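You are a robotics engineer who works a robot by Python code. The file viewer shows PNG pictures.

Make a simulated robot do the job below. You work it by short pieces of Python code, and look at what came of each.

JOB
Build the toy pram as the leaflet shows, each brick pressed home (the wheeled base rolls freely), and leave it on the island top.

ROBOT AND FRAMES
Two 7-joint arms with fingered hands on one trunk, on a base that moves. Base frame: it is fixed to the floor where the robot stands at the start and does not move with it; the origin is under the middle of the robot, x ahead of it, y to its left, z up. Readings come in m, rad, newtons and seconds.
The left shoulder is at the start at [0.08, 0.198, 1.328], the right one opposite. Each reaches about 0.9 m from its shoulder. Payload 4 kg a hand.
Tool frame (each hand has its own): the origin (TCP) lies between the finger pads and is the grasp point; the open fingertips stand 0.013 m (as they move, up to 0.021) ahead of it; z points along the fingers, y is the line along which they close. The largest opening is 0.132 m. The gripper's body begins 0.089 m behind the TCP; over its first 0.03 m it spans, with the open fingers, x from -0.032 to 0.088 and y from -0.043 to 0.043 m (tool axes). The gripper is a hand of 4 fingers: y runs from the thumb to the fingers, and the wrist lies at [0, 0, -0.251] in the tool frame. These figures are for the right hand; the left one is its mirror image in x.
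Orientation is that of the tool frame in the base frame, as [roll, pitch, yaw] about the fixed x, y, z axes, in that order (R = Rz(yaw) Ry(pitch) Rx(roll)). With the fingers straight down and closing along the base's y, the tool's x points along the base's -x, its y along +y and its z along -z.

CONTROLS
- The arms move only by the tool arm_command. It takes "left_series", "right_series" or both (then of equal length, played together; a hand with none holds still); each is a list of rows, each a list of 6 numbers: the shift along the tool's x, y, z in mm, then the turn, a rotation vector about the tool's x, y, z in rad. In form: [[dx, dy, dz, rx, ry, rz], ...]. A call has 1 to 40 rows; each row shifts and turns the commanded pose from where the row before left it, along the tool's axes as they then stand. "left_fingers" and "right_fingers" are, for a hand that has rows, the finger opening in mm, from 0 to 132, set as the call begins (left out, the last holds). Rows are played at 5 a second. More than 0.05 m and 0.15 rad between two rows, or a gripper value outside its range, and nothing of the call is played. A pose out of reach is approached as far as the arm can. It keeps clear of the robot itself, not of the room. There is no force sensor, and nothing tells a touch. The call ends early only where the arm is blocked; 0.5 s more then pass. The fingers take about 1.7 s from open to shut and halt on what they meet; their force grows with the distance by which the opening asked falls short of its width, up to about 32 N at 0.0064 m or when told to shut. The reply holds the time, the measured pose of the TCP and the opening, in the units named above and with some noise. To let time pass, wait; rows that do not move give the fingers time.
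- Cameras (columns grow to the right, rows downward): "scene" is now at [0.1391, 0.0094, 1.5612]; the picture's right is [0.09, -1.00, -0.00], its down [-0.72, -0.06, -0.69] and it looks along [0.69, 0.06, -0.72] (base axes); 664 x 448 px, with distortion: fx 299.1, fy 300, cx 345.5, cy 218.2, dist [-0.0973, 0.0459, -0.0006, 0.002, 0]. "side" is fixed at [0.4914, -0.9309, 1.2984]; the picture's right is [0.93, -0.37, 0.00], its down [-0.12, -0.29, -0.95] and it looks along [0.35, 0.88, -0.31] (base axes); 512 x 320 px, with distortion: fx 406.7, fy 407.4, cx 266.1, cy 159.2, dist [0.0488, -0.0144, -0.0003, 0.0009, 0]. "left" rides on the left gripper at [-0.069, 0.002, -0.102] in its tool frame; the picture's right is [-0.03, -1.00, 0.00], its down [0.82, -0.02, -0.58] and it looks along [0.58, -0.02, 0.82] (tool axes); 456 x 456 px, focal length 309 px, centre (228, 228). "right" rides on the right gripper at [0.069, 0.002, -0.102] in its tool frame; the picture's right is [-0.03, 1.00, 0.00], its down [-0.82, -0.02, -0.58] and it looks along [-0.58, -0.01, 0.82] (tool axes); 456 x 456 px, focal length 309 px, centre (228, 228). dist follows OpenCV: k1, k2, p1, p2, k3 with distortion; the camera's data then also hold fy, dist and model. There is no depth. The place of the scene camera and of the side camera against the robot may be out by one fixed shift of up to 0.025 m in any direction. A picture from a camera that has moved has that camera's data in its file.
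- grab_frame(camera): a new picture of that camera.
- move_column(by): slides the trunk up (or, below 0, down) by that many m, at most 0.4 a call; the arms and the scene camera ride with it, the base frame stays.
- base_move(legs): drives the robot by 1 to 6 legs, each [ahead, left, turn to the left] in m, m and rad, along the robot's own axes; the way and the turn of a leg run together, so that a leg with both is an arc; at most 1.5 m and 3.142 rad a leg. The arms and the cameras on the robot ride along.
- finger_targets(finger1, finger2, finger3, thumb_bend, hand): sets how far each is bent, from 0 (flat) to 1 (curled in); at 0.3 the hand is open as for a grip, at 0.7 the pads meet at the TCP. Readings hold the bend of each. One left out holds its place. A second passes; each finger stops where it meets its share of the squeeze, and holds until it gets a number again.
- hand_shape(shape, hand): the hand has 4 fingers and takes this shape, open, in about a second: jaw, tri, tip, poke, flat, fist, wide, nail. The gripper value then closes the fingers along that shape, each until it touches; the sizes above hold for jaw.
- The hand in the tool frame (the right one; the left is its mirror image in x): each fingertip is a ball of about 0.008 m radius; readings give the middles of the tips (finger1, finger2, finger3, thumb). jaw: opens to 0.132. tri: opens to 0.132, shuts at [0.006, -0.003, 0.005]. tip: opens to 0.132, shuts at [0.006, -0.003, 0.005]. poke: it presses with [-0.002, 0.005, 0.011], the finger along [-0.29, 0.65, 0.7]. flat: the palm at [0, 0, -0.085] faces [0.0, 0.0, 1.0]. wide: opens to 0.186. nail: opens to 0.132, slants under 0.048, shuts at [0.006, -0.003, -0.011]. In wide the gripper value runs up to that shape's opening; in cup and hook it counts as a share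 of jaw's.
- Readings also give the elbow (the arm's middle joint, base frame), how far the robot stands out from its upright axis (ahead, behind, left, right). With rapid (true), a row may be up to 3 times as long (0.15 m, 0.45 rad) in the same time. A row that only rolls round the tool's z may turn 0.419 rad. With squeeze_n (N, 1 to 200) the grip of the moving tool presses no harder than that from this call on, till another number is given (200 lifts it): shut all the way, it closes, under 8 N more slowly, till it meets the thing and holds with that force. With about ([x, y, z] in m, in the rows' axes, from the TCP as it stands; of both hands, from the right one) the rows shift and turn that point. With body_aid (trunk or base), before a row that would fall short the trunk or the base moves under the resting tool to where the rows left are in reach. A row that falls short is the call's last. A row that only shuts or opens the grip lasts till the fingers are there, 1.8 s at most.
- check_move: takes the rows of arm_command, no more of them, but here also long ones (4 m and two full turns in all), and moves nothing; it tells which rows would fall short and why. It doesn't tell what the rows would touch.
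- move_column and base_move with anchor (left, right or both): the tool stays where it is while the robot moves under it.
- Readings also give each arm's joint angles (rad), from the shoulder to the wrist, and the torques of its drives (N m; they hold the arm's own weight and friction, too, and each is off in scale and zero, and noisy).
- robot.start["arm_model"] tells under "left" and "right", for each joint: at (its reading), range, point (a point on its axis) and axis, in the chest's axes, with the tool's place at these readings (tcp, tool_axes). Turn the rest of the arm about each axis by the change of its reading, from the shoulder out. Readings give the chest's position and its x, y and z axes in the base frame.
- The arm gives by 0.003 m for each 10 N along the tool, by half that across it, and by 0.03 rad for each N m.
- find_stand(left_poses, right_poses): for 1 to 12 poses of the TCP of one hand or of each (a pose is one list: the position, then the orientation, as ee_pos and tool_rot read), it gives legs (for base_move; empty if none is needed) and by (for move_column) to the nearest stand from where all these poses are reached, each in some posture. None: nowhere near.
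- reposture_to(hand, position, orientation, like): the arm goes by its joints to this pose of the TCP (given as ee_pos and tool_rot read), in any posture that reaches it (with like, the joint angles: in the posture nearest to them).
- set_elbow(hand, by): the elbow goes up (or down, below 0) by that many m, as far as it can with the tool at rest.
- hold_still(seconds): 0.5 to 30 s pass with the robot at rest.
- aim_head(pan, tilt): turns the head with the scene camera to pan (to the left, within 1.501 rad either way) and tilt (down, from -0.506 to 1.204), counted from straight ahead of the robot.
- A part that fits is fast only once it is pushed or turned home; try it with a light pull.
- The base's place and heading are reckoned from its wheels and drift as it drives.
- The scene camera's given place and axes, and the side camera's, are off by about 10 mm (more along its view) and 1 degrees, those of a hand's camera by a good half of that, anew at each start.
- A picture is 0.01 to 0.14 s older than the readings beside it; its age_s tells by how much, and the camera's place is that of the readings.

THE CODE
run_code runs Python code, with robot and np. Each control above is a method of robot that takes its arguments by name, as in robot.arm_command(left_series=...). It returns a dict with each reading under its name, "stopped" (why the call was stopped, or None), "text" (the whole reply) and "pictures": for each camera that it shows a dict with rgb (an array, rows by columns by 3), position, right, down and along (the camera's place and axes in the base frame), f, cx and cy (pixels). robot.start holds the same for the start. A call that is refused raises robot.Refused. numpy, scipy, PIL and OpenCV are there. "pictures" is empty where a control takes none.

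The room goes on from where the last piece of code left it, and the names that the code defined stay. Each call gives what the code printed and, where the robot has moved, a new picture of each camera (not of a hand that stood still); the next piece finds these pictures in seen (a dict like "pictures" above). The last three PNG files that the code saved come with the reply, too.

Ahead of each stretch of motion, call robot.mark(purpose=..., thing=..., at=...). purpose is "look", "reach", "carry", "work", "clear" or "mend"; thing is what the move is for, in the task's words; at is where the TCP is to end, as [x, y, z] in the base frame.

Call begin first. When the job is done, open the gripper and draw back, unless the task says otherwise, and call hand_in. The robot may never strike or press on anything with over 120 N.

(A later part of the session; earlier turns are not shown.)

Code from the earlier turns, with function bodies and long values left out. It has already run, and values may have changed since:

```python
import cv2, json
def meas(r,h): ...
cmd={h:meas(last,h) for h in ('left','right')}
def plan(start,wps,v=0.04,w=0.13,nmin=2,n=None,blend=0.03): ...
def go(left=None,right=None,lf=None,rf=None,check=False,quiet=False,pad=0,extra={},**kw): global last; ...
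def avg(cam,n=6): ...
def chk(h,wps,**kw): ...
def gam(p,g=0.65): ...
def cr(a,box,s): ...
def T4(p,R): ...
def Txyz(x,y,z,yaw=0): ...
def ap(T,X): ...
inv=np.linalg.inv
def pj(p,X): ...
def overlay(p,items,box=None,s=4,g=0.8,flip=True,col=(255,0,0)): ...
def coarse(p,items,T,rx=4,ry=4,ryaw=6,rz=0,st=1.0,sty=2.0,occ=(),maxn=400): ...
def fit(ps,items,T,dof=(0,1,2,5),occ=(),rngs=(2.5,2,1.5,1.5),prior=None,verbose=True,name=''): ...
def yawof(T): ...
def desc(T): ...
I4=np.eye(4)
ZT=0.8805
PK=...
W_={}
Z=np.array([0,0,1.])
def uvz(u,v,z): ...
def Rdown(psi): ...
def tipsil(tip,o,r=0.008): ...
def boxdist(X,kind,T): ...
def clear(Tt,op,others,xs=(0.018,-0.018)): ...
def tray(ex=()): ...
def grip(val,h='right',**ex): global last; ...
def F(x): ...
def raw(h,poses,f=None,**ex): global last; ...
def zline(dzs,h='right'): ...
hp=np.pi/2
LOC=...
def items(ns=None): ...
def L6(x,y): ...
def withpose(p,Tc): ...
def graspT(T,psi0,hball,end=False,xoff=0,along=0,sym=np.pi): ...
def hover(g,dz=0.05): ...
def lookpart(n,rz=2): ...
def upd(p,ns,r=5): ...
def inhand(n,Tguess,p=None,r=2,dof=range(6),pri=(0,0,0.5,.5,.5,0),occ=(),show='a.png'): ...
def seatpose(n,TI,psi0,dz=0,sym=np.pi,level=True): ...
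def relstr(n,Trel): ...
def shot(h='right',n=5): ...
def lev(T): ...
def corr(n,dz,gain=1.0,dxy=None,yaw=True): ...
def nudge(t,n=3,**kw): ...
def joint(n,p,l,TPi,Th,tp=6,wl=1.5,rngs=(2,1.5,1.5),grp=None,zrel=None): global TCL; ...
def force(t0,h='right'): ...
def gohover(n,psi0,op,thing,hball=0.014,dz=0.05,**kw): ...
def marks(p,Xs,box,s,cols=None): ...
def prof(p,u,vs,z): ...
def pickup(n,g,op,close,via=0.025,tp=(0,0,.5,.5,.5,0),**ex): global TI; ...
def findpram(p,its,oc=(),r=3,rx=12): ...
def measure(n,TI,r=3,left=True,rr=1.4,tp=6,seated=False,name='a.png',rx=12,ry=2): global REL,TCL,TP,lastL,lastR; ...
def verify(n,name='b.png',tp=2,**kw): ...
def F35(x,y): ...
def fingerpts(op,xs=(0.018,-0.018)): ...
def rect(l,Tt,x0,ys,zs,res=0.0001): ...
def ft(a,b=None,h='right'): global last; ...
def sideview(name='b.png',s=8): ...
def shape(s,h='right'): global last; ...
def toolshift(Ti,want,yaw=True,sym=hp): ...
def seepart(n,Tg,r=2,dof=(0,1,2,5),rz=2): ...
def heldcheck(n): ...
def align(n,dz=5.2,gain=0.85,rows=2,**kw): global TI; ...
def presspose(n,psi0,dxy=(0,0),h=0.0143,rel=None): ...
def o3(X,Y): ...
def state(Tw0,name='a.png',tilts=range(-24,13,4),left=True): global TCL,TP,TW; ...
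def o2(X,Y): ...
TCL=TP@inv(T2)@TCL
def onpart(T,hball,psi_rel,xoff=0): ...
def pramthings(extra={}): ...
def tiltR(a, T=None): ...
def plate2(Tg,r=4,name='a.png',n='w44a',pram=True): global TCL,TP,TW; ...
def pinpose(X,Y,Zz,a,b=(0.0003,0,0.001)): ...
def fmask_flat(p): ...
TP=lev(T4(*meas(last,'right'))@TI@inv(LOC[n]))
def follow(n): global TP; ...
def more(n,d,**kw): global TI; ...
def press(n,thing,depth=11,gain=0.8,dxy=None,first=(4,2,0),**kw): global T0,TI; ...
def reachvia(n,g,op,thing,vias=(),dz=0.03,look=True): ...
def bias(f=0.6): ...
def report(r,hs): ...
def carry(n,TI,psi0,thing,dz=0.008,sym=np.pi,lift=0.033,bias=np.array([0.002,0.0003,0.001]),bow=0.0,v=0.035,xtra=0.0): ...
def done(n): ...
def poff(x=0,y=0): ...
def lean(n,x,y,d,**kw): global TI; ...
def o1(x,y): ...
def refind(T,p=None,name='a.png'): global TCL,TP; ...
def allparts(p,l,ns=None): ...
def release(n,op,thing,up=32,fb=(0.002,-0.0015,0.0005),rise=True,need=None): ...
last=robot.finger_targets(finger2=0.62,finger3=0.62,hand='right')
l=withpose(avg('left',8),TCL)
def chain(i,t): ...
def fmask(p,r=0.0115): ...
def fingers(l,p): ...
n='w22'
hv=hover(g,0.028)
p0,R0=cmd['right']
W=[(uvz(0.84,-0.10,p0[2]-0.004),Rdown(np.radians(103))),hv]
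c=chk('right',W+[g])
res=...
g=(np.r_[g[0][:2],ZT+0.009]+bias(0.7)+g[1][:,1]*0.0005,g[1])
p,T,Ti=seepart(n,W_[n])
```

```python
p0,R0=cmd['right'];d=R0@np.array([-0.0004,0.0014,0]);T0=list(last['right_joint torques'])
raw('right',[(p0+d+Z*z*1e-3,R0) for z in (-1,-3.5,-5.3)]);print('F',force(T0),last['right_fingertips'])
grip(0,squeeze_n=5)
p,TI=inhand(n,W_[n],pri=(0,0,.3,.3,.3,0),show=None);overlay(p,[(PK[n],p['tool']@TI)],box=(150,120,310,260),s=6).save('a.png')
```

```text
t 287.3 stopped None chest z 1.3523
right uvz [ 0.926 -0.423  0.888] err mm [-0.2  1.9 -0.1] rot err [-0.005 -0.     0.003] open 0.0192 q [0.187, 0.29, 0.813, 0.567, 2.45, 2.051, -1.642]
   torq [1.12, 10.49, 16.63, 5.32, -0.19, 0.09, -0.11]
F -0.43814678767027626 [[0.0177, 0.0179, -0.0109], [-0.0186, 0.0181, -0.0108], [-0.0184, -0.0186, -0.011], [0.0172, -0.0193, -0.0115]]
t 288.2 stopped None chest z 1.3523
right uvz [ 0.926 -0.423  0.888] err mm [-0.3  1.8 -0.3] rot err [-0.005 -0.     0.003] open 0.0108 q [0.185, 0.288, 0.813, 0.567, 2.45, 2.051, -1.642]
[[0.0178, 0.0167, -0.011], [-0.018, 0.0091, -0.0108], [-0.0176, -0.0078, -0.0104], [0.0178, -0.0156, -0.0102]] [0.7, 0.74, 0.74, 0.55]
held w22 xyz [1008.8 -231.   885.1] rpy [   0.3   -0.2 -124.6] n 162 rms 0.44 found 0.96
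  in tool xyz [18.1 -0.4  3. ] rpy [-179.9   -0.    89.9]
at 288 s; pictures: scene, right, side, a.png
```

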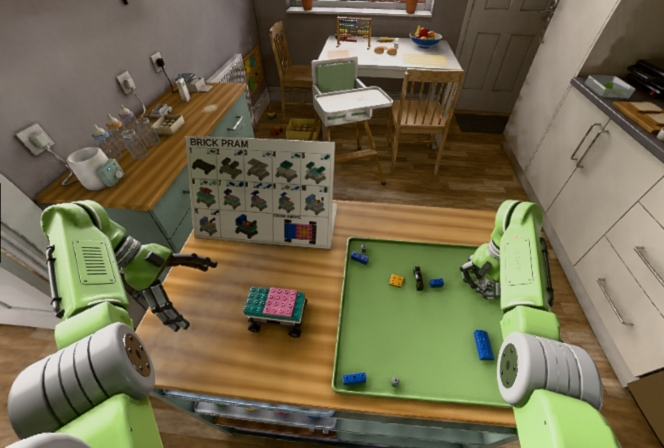

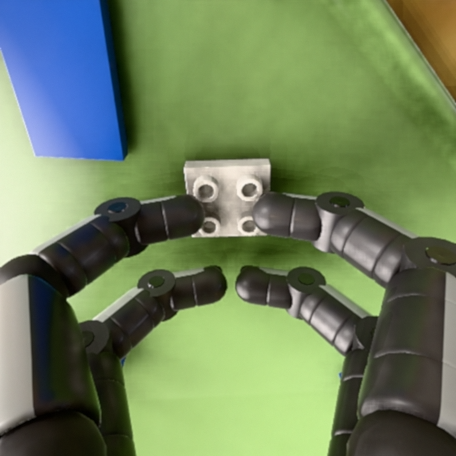

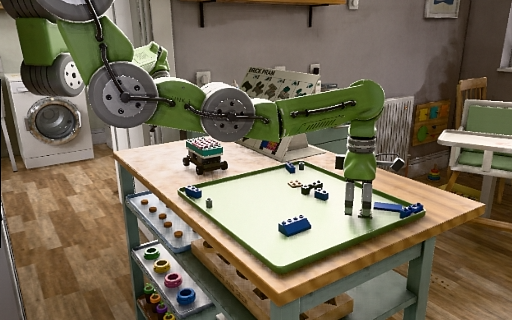

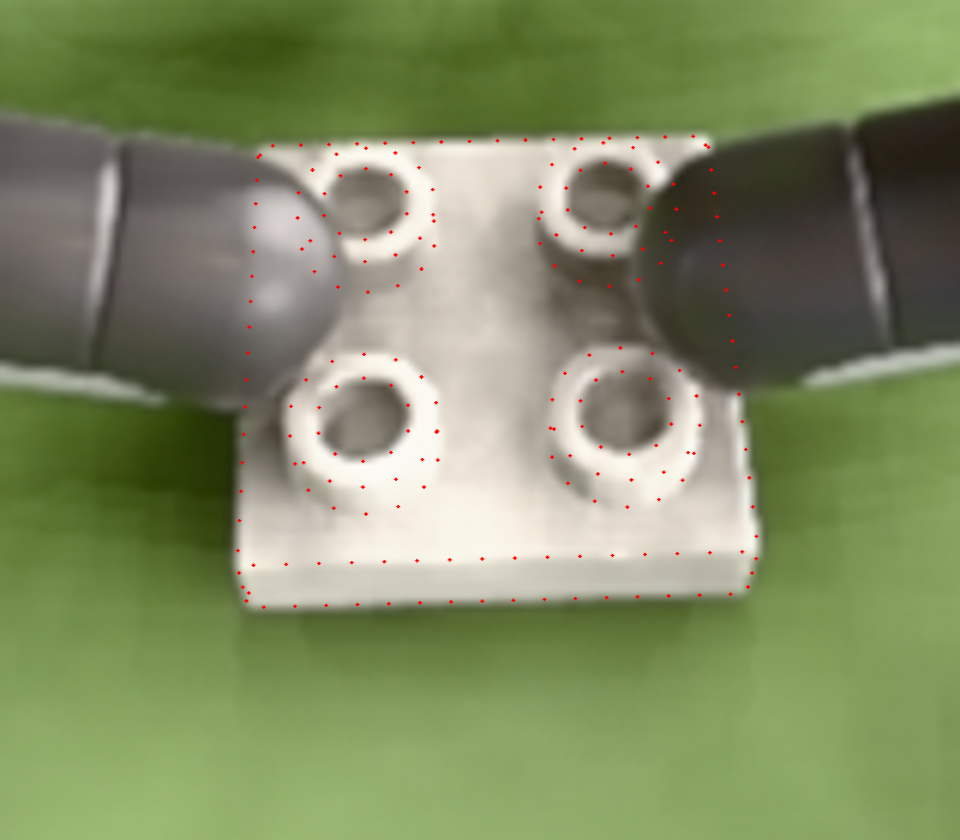

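```python
t=seatpose(n,TI,hp,0.008,hp)
robot.mark(purpose='carry',thing='white 2x2 plate',at=F(t[0]-[0,0,0.008]))
raw('right',zline([3,10,18]));print(last['right_fingertips'])
p=shot();fmask(p);k=[(PK[n],I4)]
for nm,Tg in (('in hand',p['tool']@TI),('on tray',W_[n])):
    T=fit(p,k,coarse(p,k,Tg,2,2,2,2,.8,1),dof=range(6),name=nm,prior=(0,0,.3,.3,.3,0));print('  ',desc(inv(p['tool'])@T))
cr(gam(p,.9),(150,110,310,260),6).rotate(180).save('a.png')
```

```text
t 289.2 stopped None chest z 1.3523
right uvz [ 0.926 -0.424  0.907] err mm [0.3 0.7 0.8] rot err [-0.004 -0.002  0.003] open 0.0059 q [0.187, 0.281, 0.862, 0.564, 2.417, 2.108, -1.677]
   torq [0.66, 10.87, 16.05, 5.3, -0.34, 0.28, -0.12]
[[0.0181, 0.0171, -0.0105], [-0.0179, 0.0057, -0.0113], [-0.0176, -0.0054, -0.0108], [0.0175, -0.0149, -0.0097]]
in hand xyz [1009.2 -232.5  903.3] rpy [   0.5   -0.2 -124.7] n 157 rms 0.43 found 0.95
   xyz [18.1  0.   3.9] rpy [-179.7    0.1   90. ]
on tray xyz [1008.1 -229.5  886.4] rpy [  -0.3   -1.5 -121.7] n 173 rms 0.40 found 0.48
   xyz [15.5 -1.8 20.8] rpy [179.4   1.4  87. ]
at 289 s; pictures: scene, right, side, a.png
```

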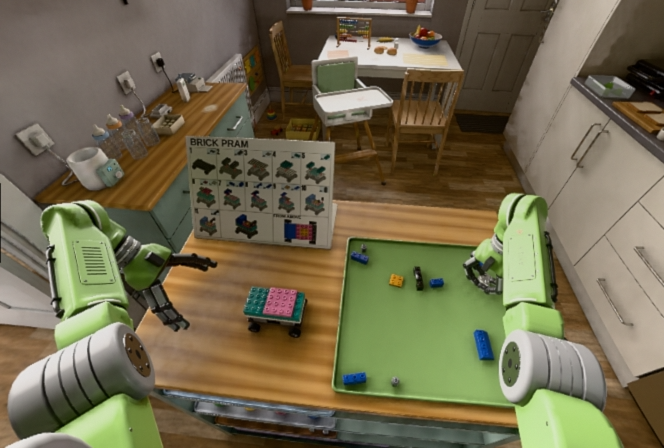

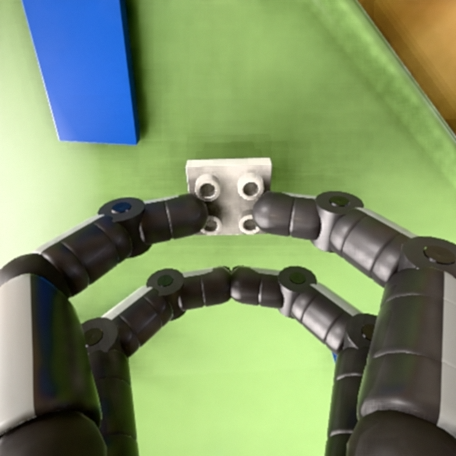

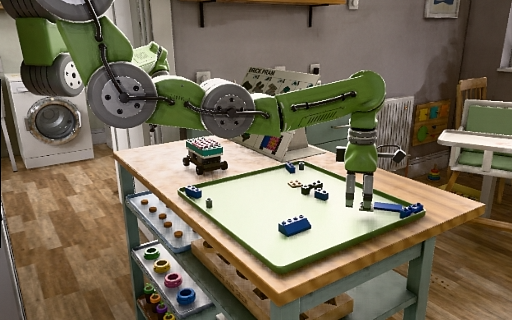

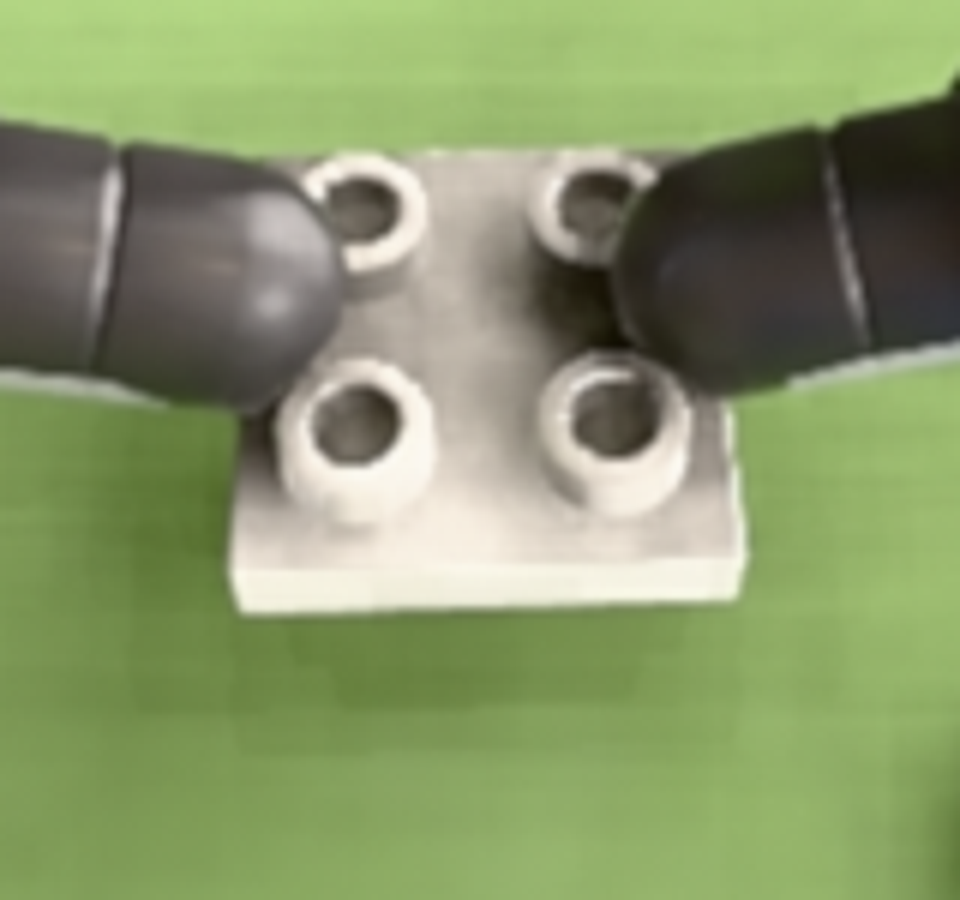

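```python
last=robot.hold_still(seconds=1.5);print(last['time_s'],last['right_fingertips'])
p,Ti=inhand(n,T4(*meas(last,'right'))@TI@Txyz(0,0,-0.001),pri=(0,0,.2,.3,.3,0),show=None)
cr(gam(p,.9),(150,110,310,260),6).rotate(180).save('a.png')
```

```text
290.7 [[0.0181, 0.0171, -0.0105], [-0.0179, 0.0057, -0.0113], [-0.0176, -0.0054, -0.0108], [0.0175, -0.0149, -0.0097]]
held w22 xyz [1009.2 -232.7  902.9] rpy [   0.4    0.1 -124.6] n 158 rms 0.40 found 0.93
  in tool xyz [18.1  0.3  4.1] rpy [-179.8   -0.3   89.9]
at 291 s; pictures: scene, side, a.png
```

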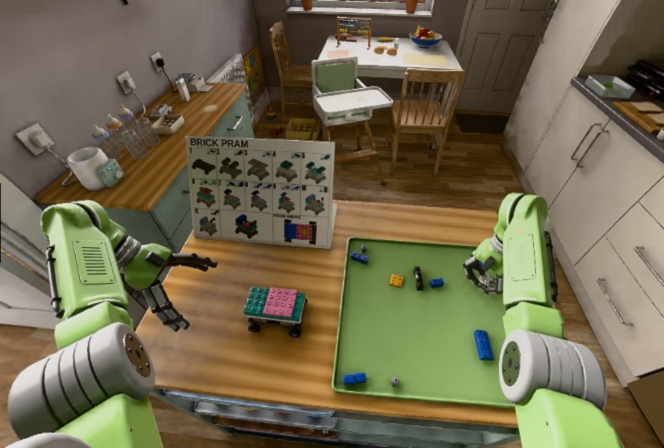

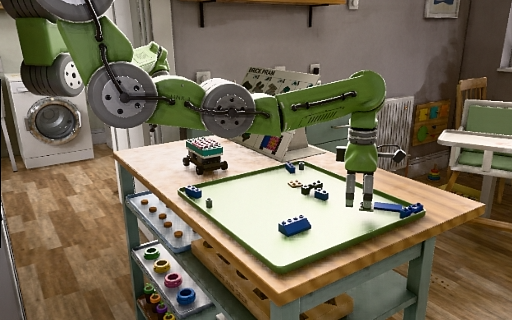

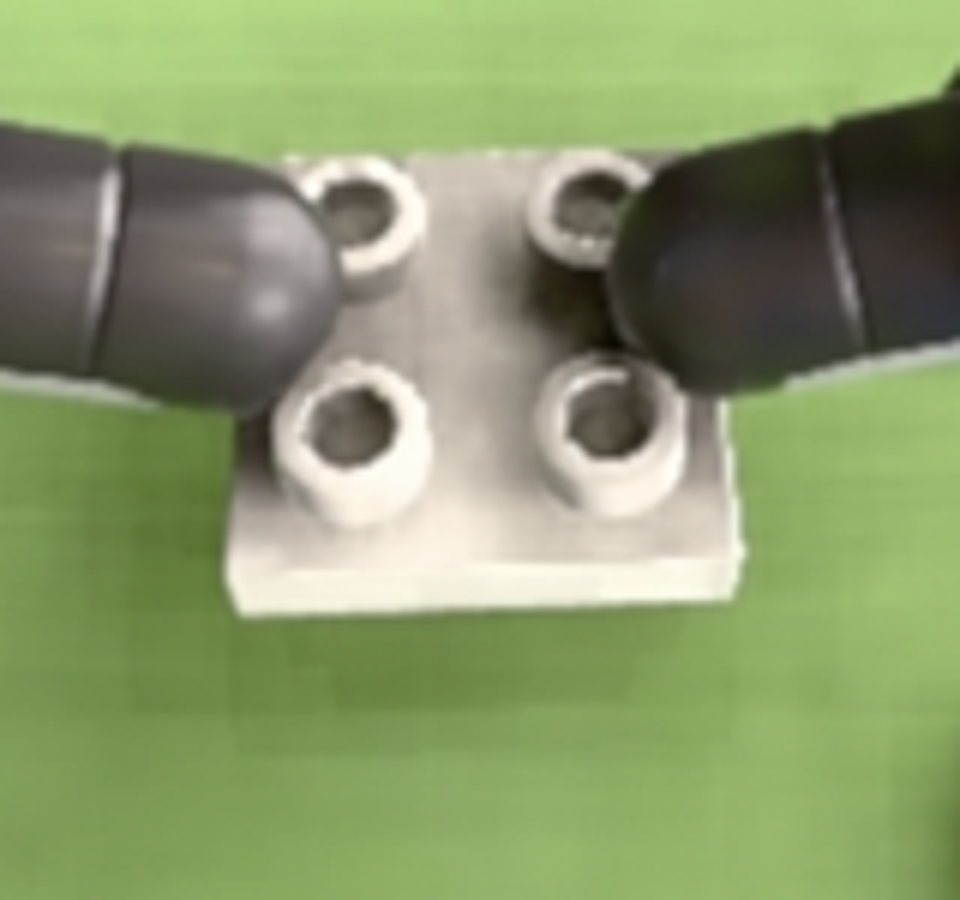

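```python
TI=Ti;B0=np.array([0.0025,-0.001,0.0005])
if carry(n,TI,hp,'white 2x2 plate',dz=0.009,sym=hp,lift=0.012,bias=poff(-2.5,0),v=0.04):
    TI=measure(n,TI,tp=2,rx=6,r=4)
```

```text
t 295.5 stopped None chest z 1.3481
right uvz [0.798 0.136 0.97 ] err mm [-2.8  0.5 -0.9] rot err [-0.     0.002  0.005] open 0.0058 q [-0.883, 0.805, 0.305, 0.688, 2.33, 2.255, 0.07]
R only: dXYZ [-0.84 -0.87  9.12] rot [ 0.17 -0.18 -0.3 ]
   joint n [647, 154, 707, 11] found [0.93, 0.97, 0.93, 1.0] rms 0.32
JOINT: dXYZ [-1.03 -0.91  8.69] rot [ 0.13 -0.17 -0.18] | in tool xyz [18.  -0.1  4.4] rpy [-179.8   -0.2   90.4] | pram xyz [762.8 249.5 911.8] rpy [  0.    0.  -78.8]
at 295 s; pictures: scene, right, side, a.png
```

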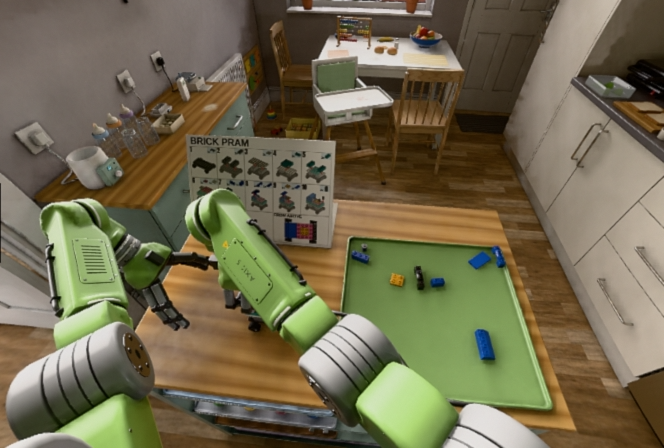

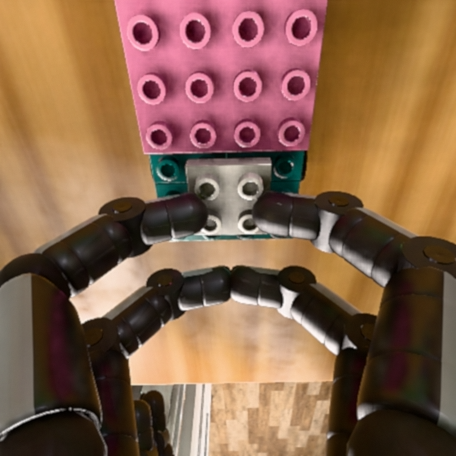

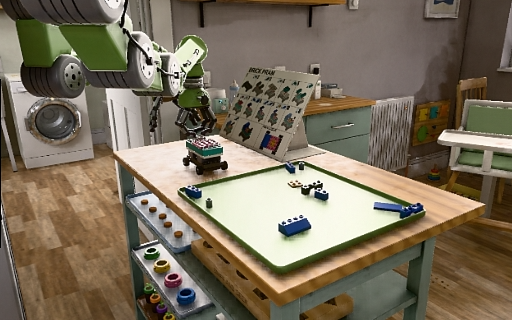

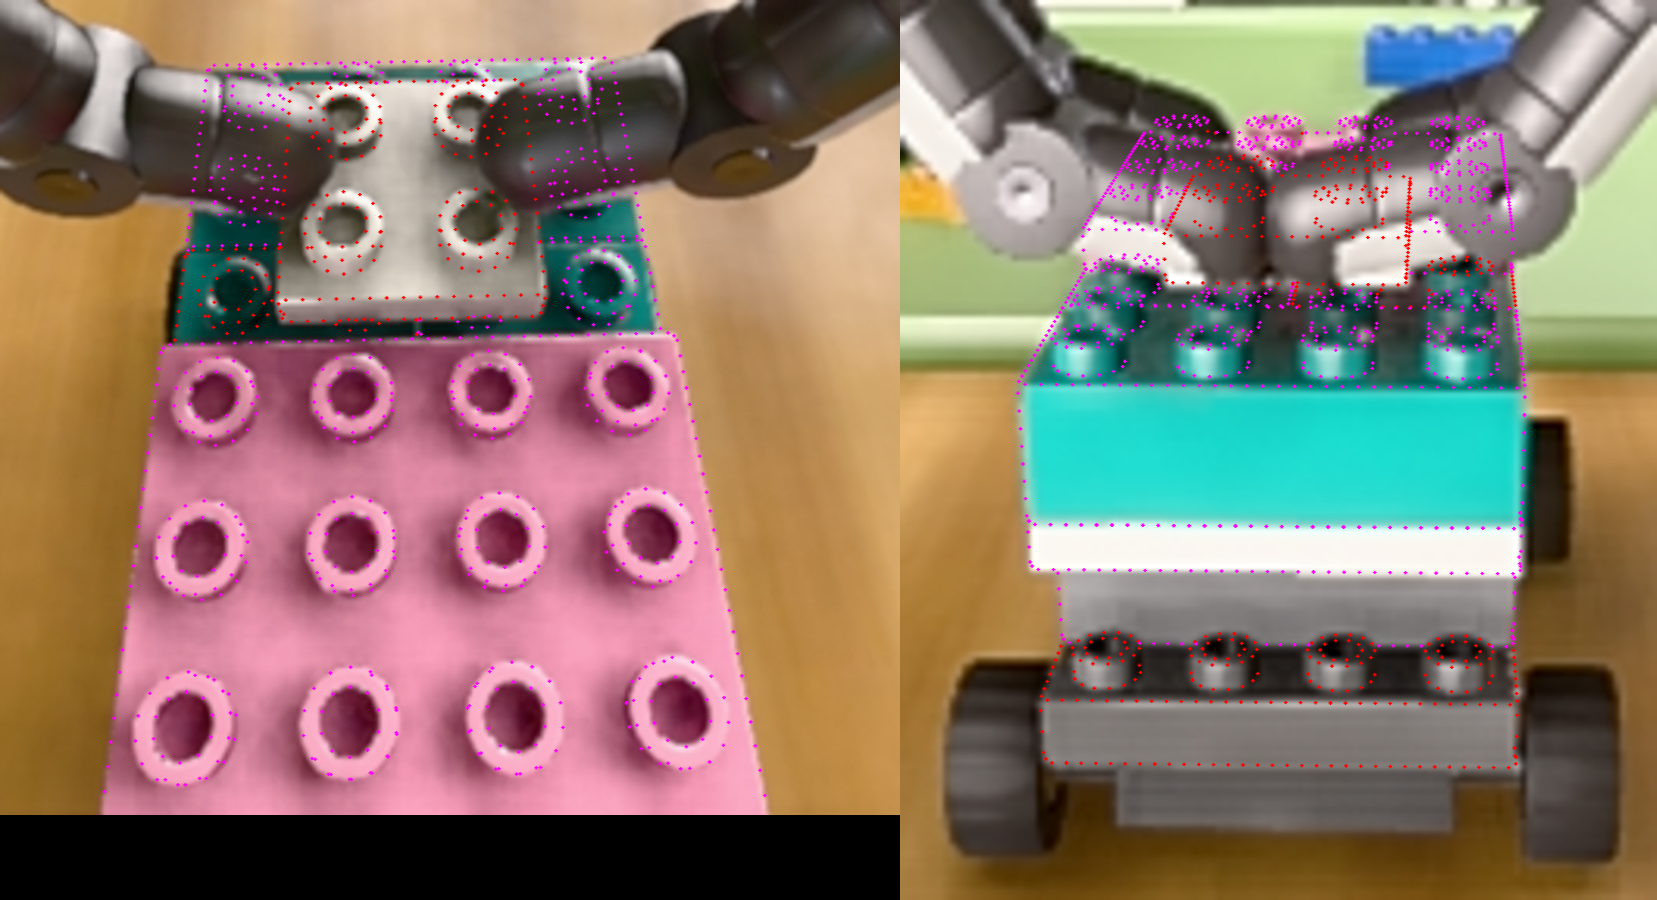

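```python
E=(REL[:3,3]-LOC[n][:3,3])*1000;dxy=(E[0]+0.3,E[1])
raw('right',[corr(n,8,1.0,dxy),corr(n,6.5,1.0,dxy),corr(n,4.9,1.0,dxy)]);TI=measure(n,TI,rx=3,tp=2)
```

```text
t 296.4 stopped None chest z 1.3481
right uvz [0.798 0.135 0.966] err mm [-2.9 -0.1 -1.1] rot err [-0.     0.002  0.002] open 0.0058 q [-0.881, 0.806, 0.295, 0.686, 2.34, 2.239, 0.077]
   torq [0.44, 12.94, 16.97, 5.67, -0.32, 0.05, -0.03]
R only: dXYZ [-0.12 -0.01  5.85] rot [ 0.09 -0.19 -0.4 ]
   joint n [662, 154, 669, 11] found [0.91, 0.97, 0.92, 1.0] rms 0.33
JOINT: dXYZ [-0.27 -0.04  5.52] rot [ 0.04 -0.16 -0.27] | in tool xyz [18.3 -0.1  4.1] rpy [-179.8   -0.1   90.4] | pram xyz [762.8 248.8 911.3] rpy [  0.    0.  -78.8]
at 296 s; pictures: scene, right, side, a.png
```

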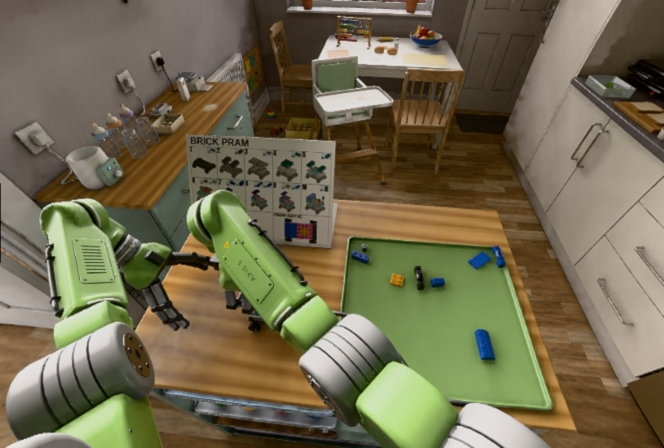

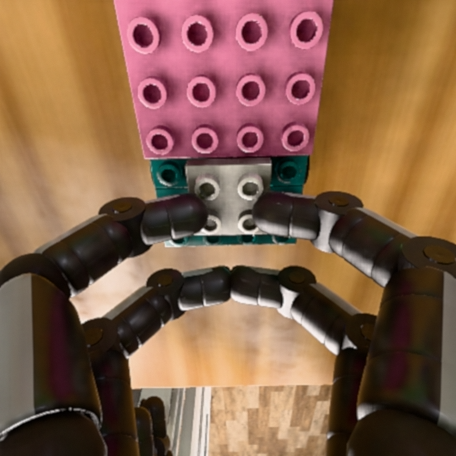

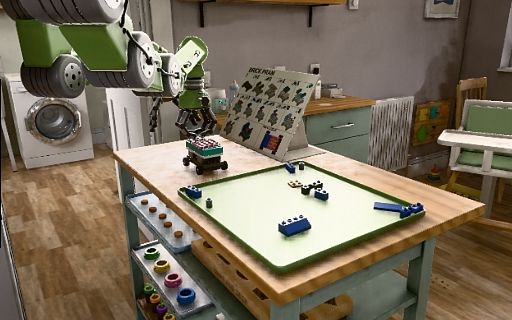

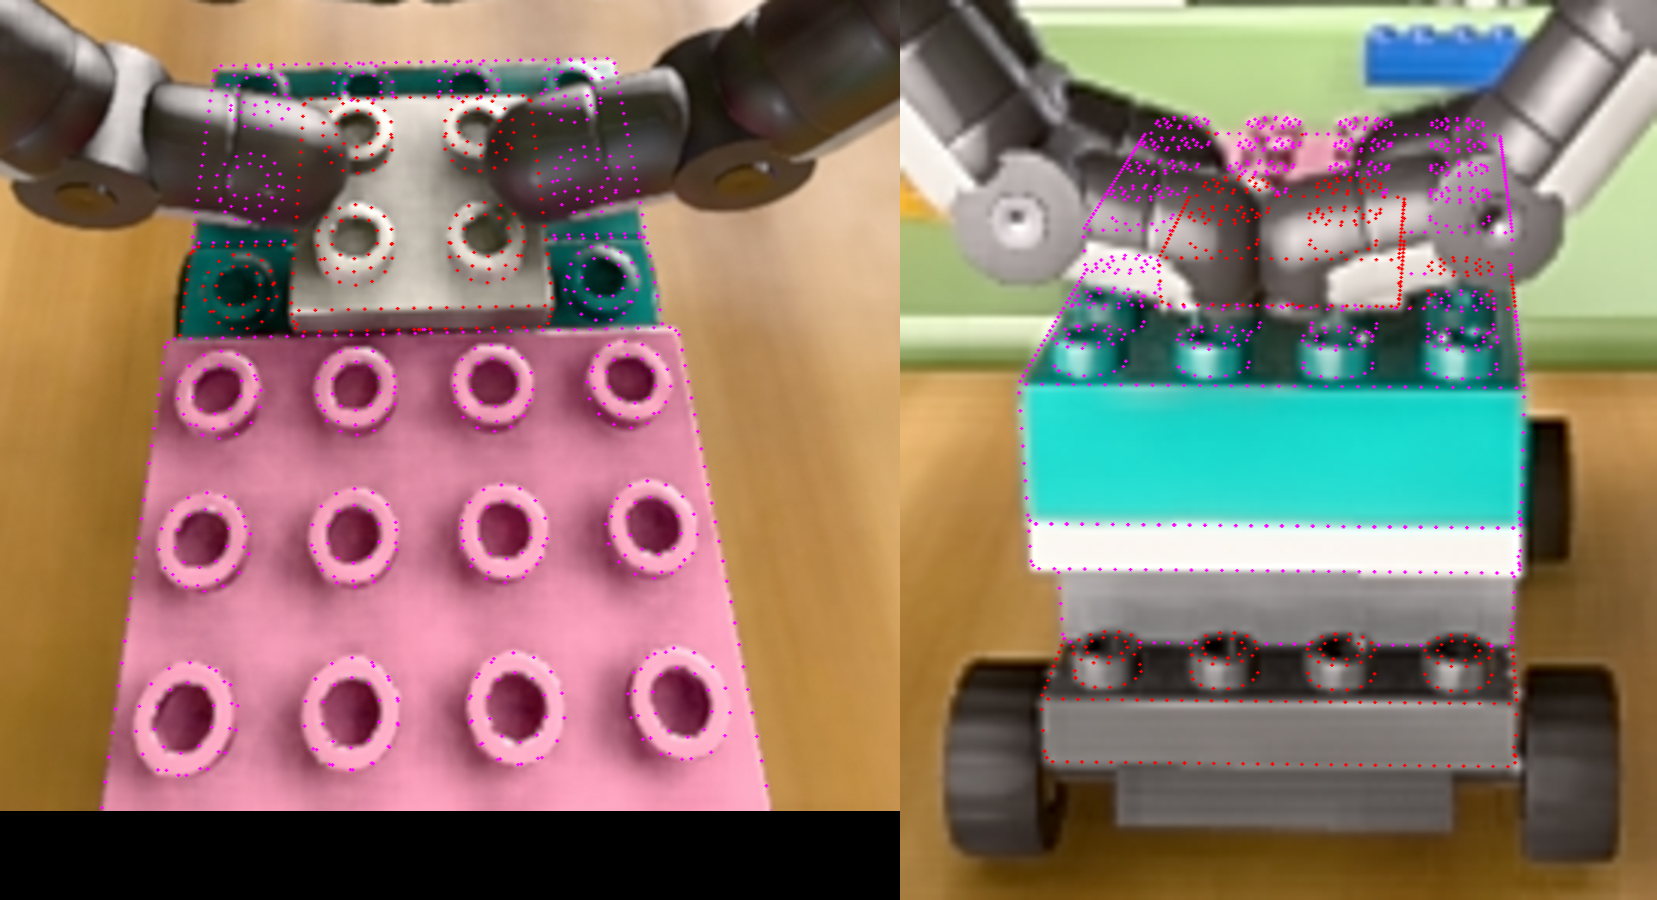

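```python
press(n,'white 2x2 plate',depth=9,gain=0.9,first=(4.2,2.5,0.3),rr=2.8)
```

```text
t 297.9 stopped None chest z 1.3499
right uvz [0.8   0.136 0.963] err mm [-1.7  1.2 11.1] rot err [-0.001 -0.004  0.006] open 0.0085 q [-0.881, 0.841, 0.255, 0.663, 2.365, 2.194, 0.096]
   torq [2.12, 6.48, 5.65, 1.25, -0.61, -0.87, -0.12]
F 15.66514109251374 [[0.0182, 0.0178, -0.0124], [-0.0179, 0.0057, -0.0113], [-0.0176, -0.0054, -0.0108], [0.0173, -0.0133, -0.0122]]
R only: dXYZ [-0.54  0.49  4.84] rot [ 0.35 -0.62  0.65]
   joint n [657, 150, 634, 6] found [0.91, 0.95, 0.9, 1.0] rms 0.33
JOINT: dXYZ [-0.49  0.5   4.95] rot [ 0.37 -0.67  0.6 ] | in tool xyz [18.5  1.1  0.8] rpy [-179.4   -0.2   90. ] | pram xyz [762.5 249.  912.8] rpy [  0.    0.  -78.7]
at 298 s; pictures: scene, right, side, b.png
```

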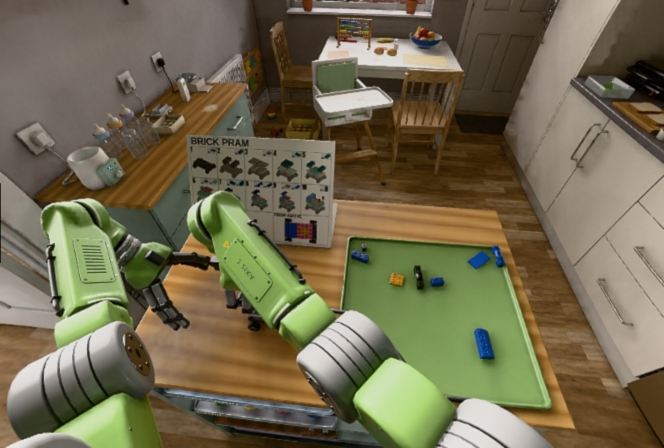

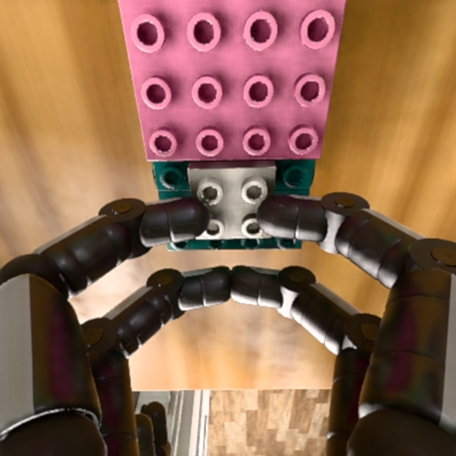

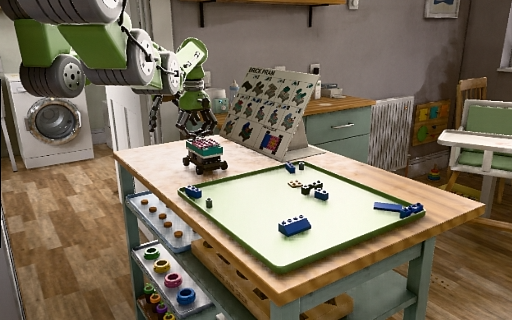

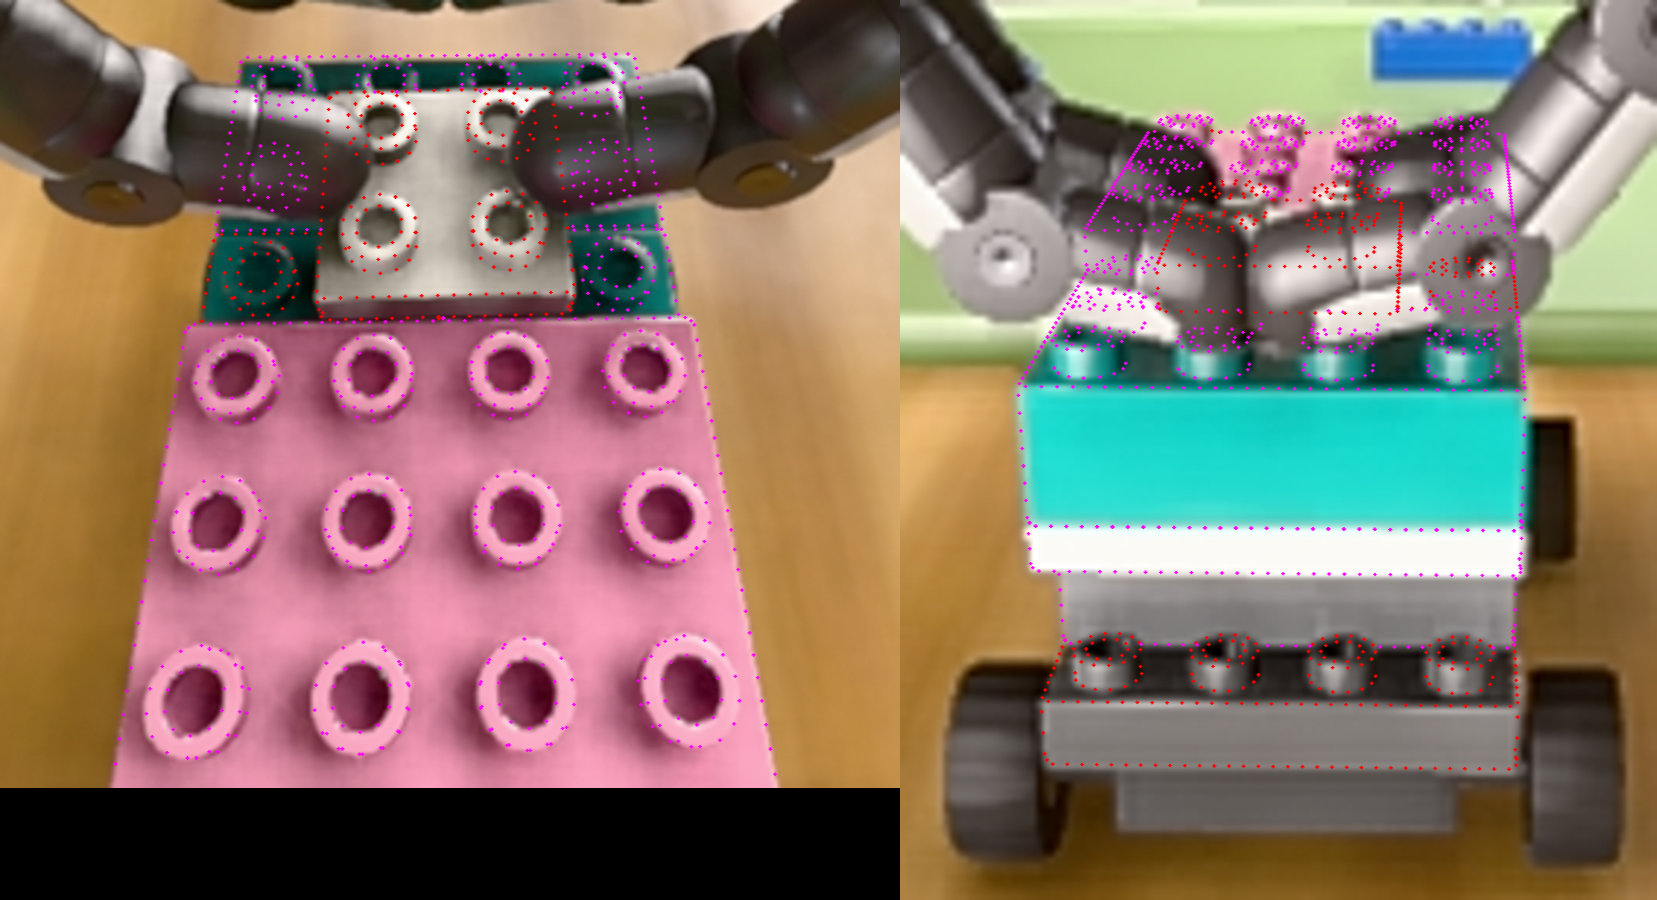

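```python
p=lastR;k=[(PK[n],I4)];oc=[(k_,TP@L) for k_,L in items()]
for dz in (3.1,3.7,4.3,4.9):
    Tg=TP@Txyz(*(LOC[n][:3,3]+[-0.0005-(4.95-dz)*0.00055,0.0005,dz*1e-3]),yawof(LOC[n]))
    T=fit(p,k,Tg,dof=(0,1,5),occ=oc,name=str(dz));print('  ',relstr(n,inv(TP)@T))
print(p['position'],ap(inv(TP),np.array(p['position']))*1000)
cr(gam(p,.8),(170,140,300,250),8).rotate(180).save('a.png')
```

```text
3.1 xyz [756.3 282.1 960.7] rpy [   0.     0.  -168.4] n 149 rms 0.51 found 0.91
   dXYZ [-1.68  0.46  3.1 ] rot [0.   0.   0.36]
3.7 xyz [756.4 281.8 961.3] rpy [   0.     0.  -168.2] n 151 rms 0.50 found 0.93
   dXYZ [-1.33  0.45  3.7 ] rot [0.   0.   0.55]
4.3 xyz [756.5 281.4 961.9] rpy [   0.    0. -168.] n 150 rms 0.50 found 0.93
   dXYZ [-0.98  0.45  4.3 ] rot [0.   0.   0.71]
4.9 xyz [756.5 281.1 962.5] rpy [   0.    0. -168.] n 150 rms 0.53 found 0.94
   dXYZ [-0.65  0.44  4.9 ] rot [0.   0.   0.73]
[0.768 0.221 1.071] [ 28.709   0.132 157.939]
at 298 s; pictures: a.png
```

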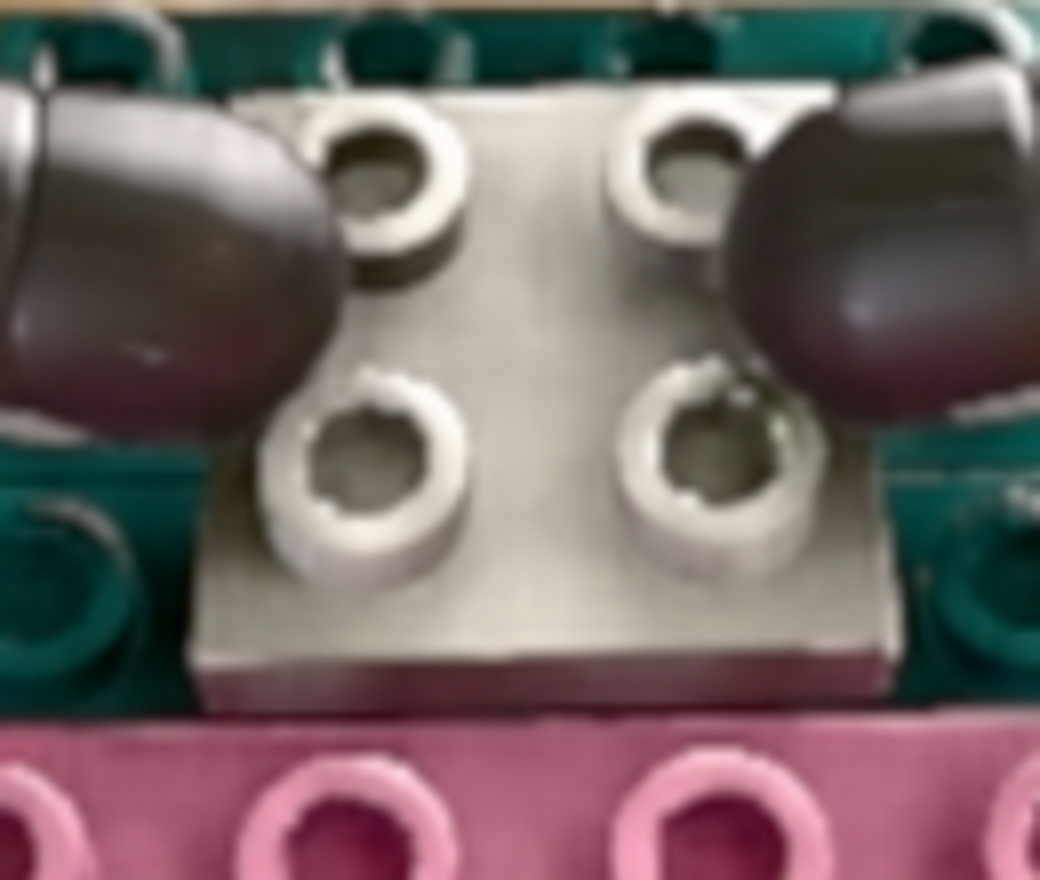

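```python
robot.mark(purpose='mend',thing='white 2x2 plate',at=F(meas(last,'right')[0]))
p0,R0=cmd['right'];v=TP[:3,:3]@np.array([1.45,-0.45,0])*1e-3
raw('right',[(p0+Z*0.008,R0),(p0+Z*0.0135,R0),(p0+Z*0.0147+v*0.5,R0),(p0+Z*0.0147+v,R0)])
def slide(dzb):
    """move the fitted part along the right camera's ray by a known depth bias (mm, down)"""
    global REL
    c=ap(inv(TP),np.array(lastR['position']));d=ap(REL,np.array([0,0,0.008]))-c;REL=REL.copy();REL[:3,3]+=d/abs(d[2])*dzb*1e-3;print('corrected',relstr(n,REL))
TI[2,3]=0.004;TI=measure(n,TI,rx=4,tp=3,rr=2.1);slide(1.2)
```

```text
t 299.1 stopped None chest z 1.3501
right uvz [0.801 0.134 0.966] err mm [ 0.3  0.9 -0.7] rot err [-0.003  0.001  0.005] open 0.0059 q [-0.878, 0.81, 0.293, 0.682, 2.34, 2.239, 0.065]
   torq [0.96, 13.57, 16.3, 5.39, -0.22, 0.07, -0.05]
R only: dXYZ [0.7  1.48 6.38] rot [ 0.06 -0.75  0.1 ]
   joint n [651, 153, 653, 10] found [0.94, 0.93, 0.91, 1.0] rms 0.32
JOINT: dXYZ [0.5  1.49 5.95] rot [ 0.05 -0.75  0.1 ] | in tool xyz [18.4  0.1  3.2] rpy [-179.4   -0.1   90.5] | pram xyz [764.  248.2 912.4] rpy [  0.    0.  -78.8]
corrected dXYZ [-0.22  1.5   4.75] rot [ 0.05 -0.75  0.1 ]
at 299 s; pictures: scene, right, side, a.png
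```

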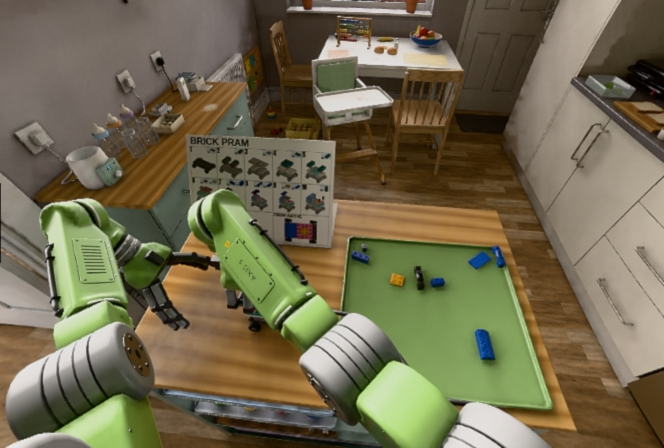

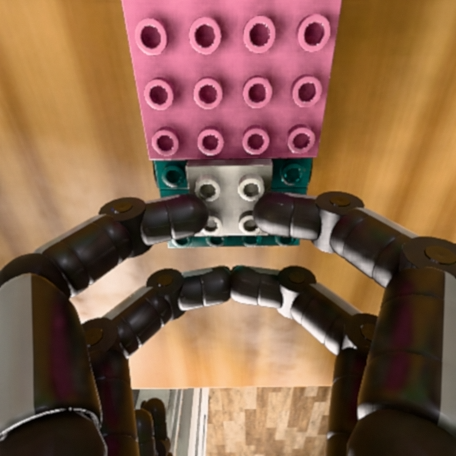

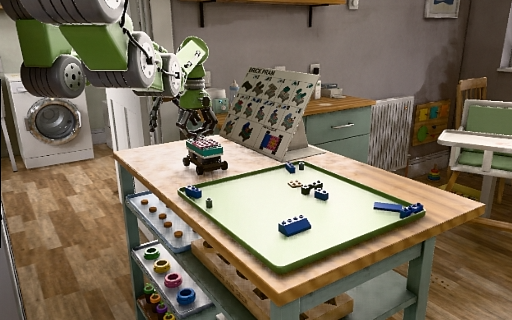

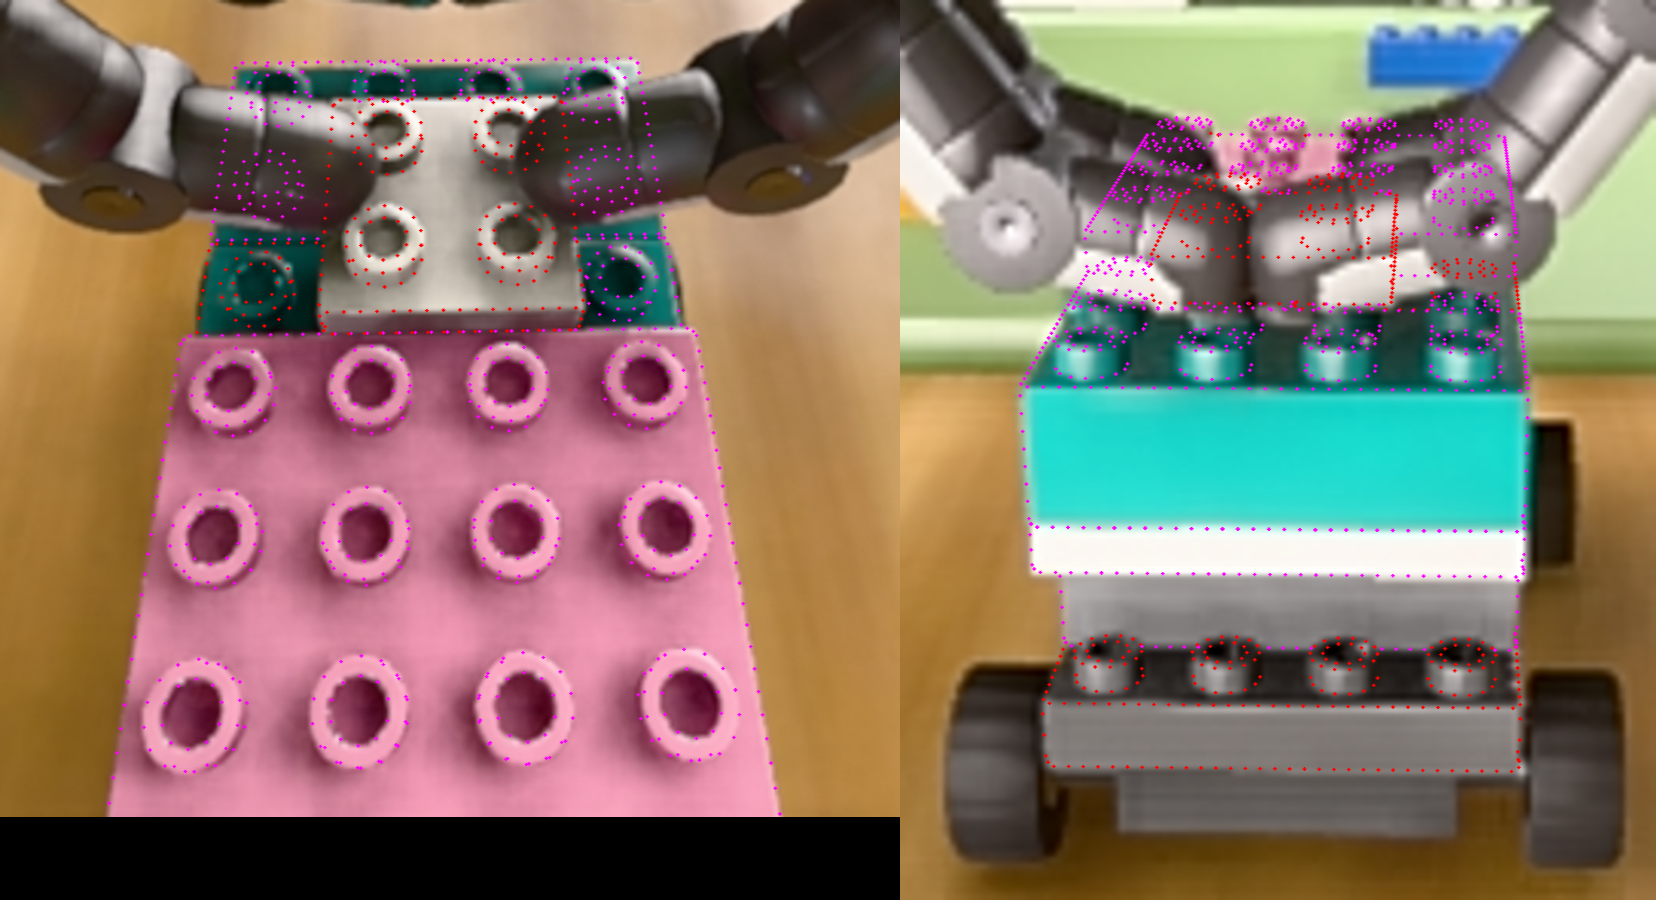

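```python
raw('right',plan(cmd['right'],[corr(n,4.5,1.0)],n=2));TI=measure(n,TI,rx=3,tp=3);slide(1.2)
```

```text
t 300.0 stopped None chest z 1.3502
right uvz [0.796 0.135 0.967] err mm [-3.3  2.   0.1] rot err [-0.003 -0.     0.007] open 0.0059 q [-0.881, 0.799, 0.302, 0.689, 2.337, 2.246, 0.065]
   torq [0.65, 13.55, 15.97, 5.14, -0.2, 0.11, -0.05]
R only: dXYZ [ 0.45 -1.3   6.44] rot [ 0.09 -0.79  0.08]
   joint n [654, 153, 669] found [0.91, 0.96, 0.93] rms 0.33
JOINT: dXYZ [ 0.44 -1.29  6.43] rot [ 0.07 -0.82  0.08] | in tool xyz [18.7  0.1  2.8] rpy [-179.4   -0.1   90.6] | pram xyz [761.9 249.1 912.9] rpy [  0.    0.  -78.8]
corrected dXYZ [-0.28 -1.28  5.23] rot [ 0.07 -0.82  0.08]
at 300 s; pictures: scene, side, a.png
```

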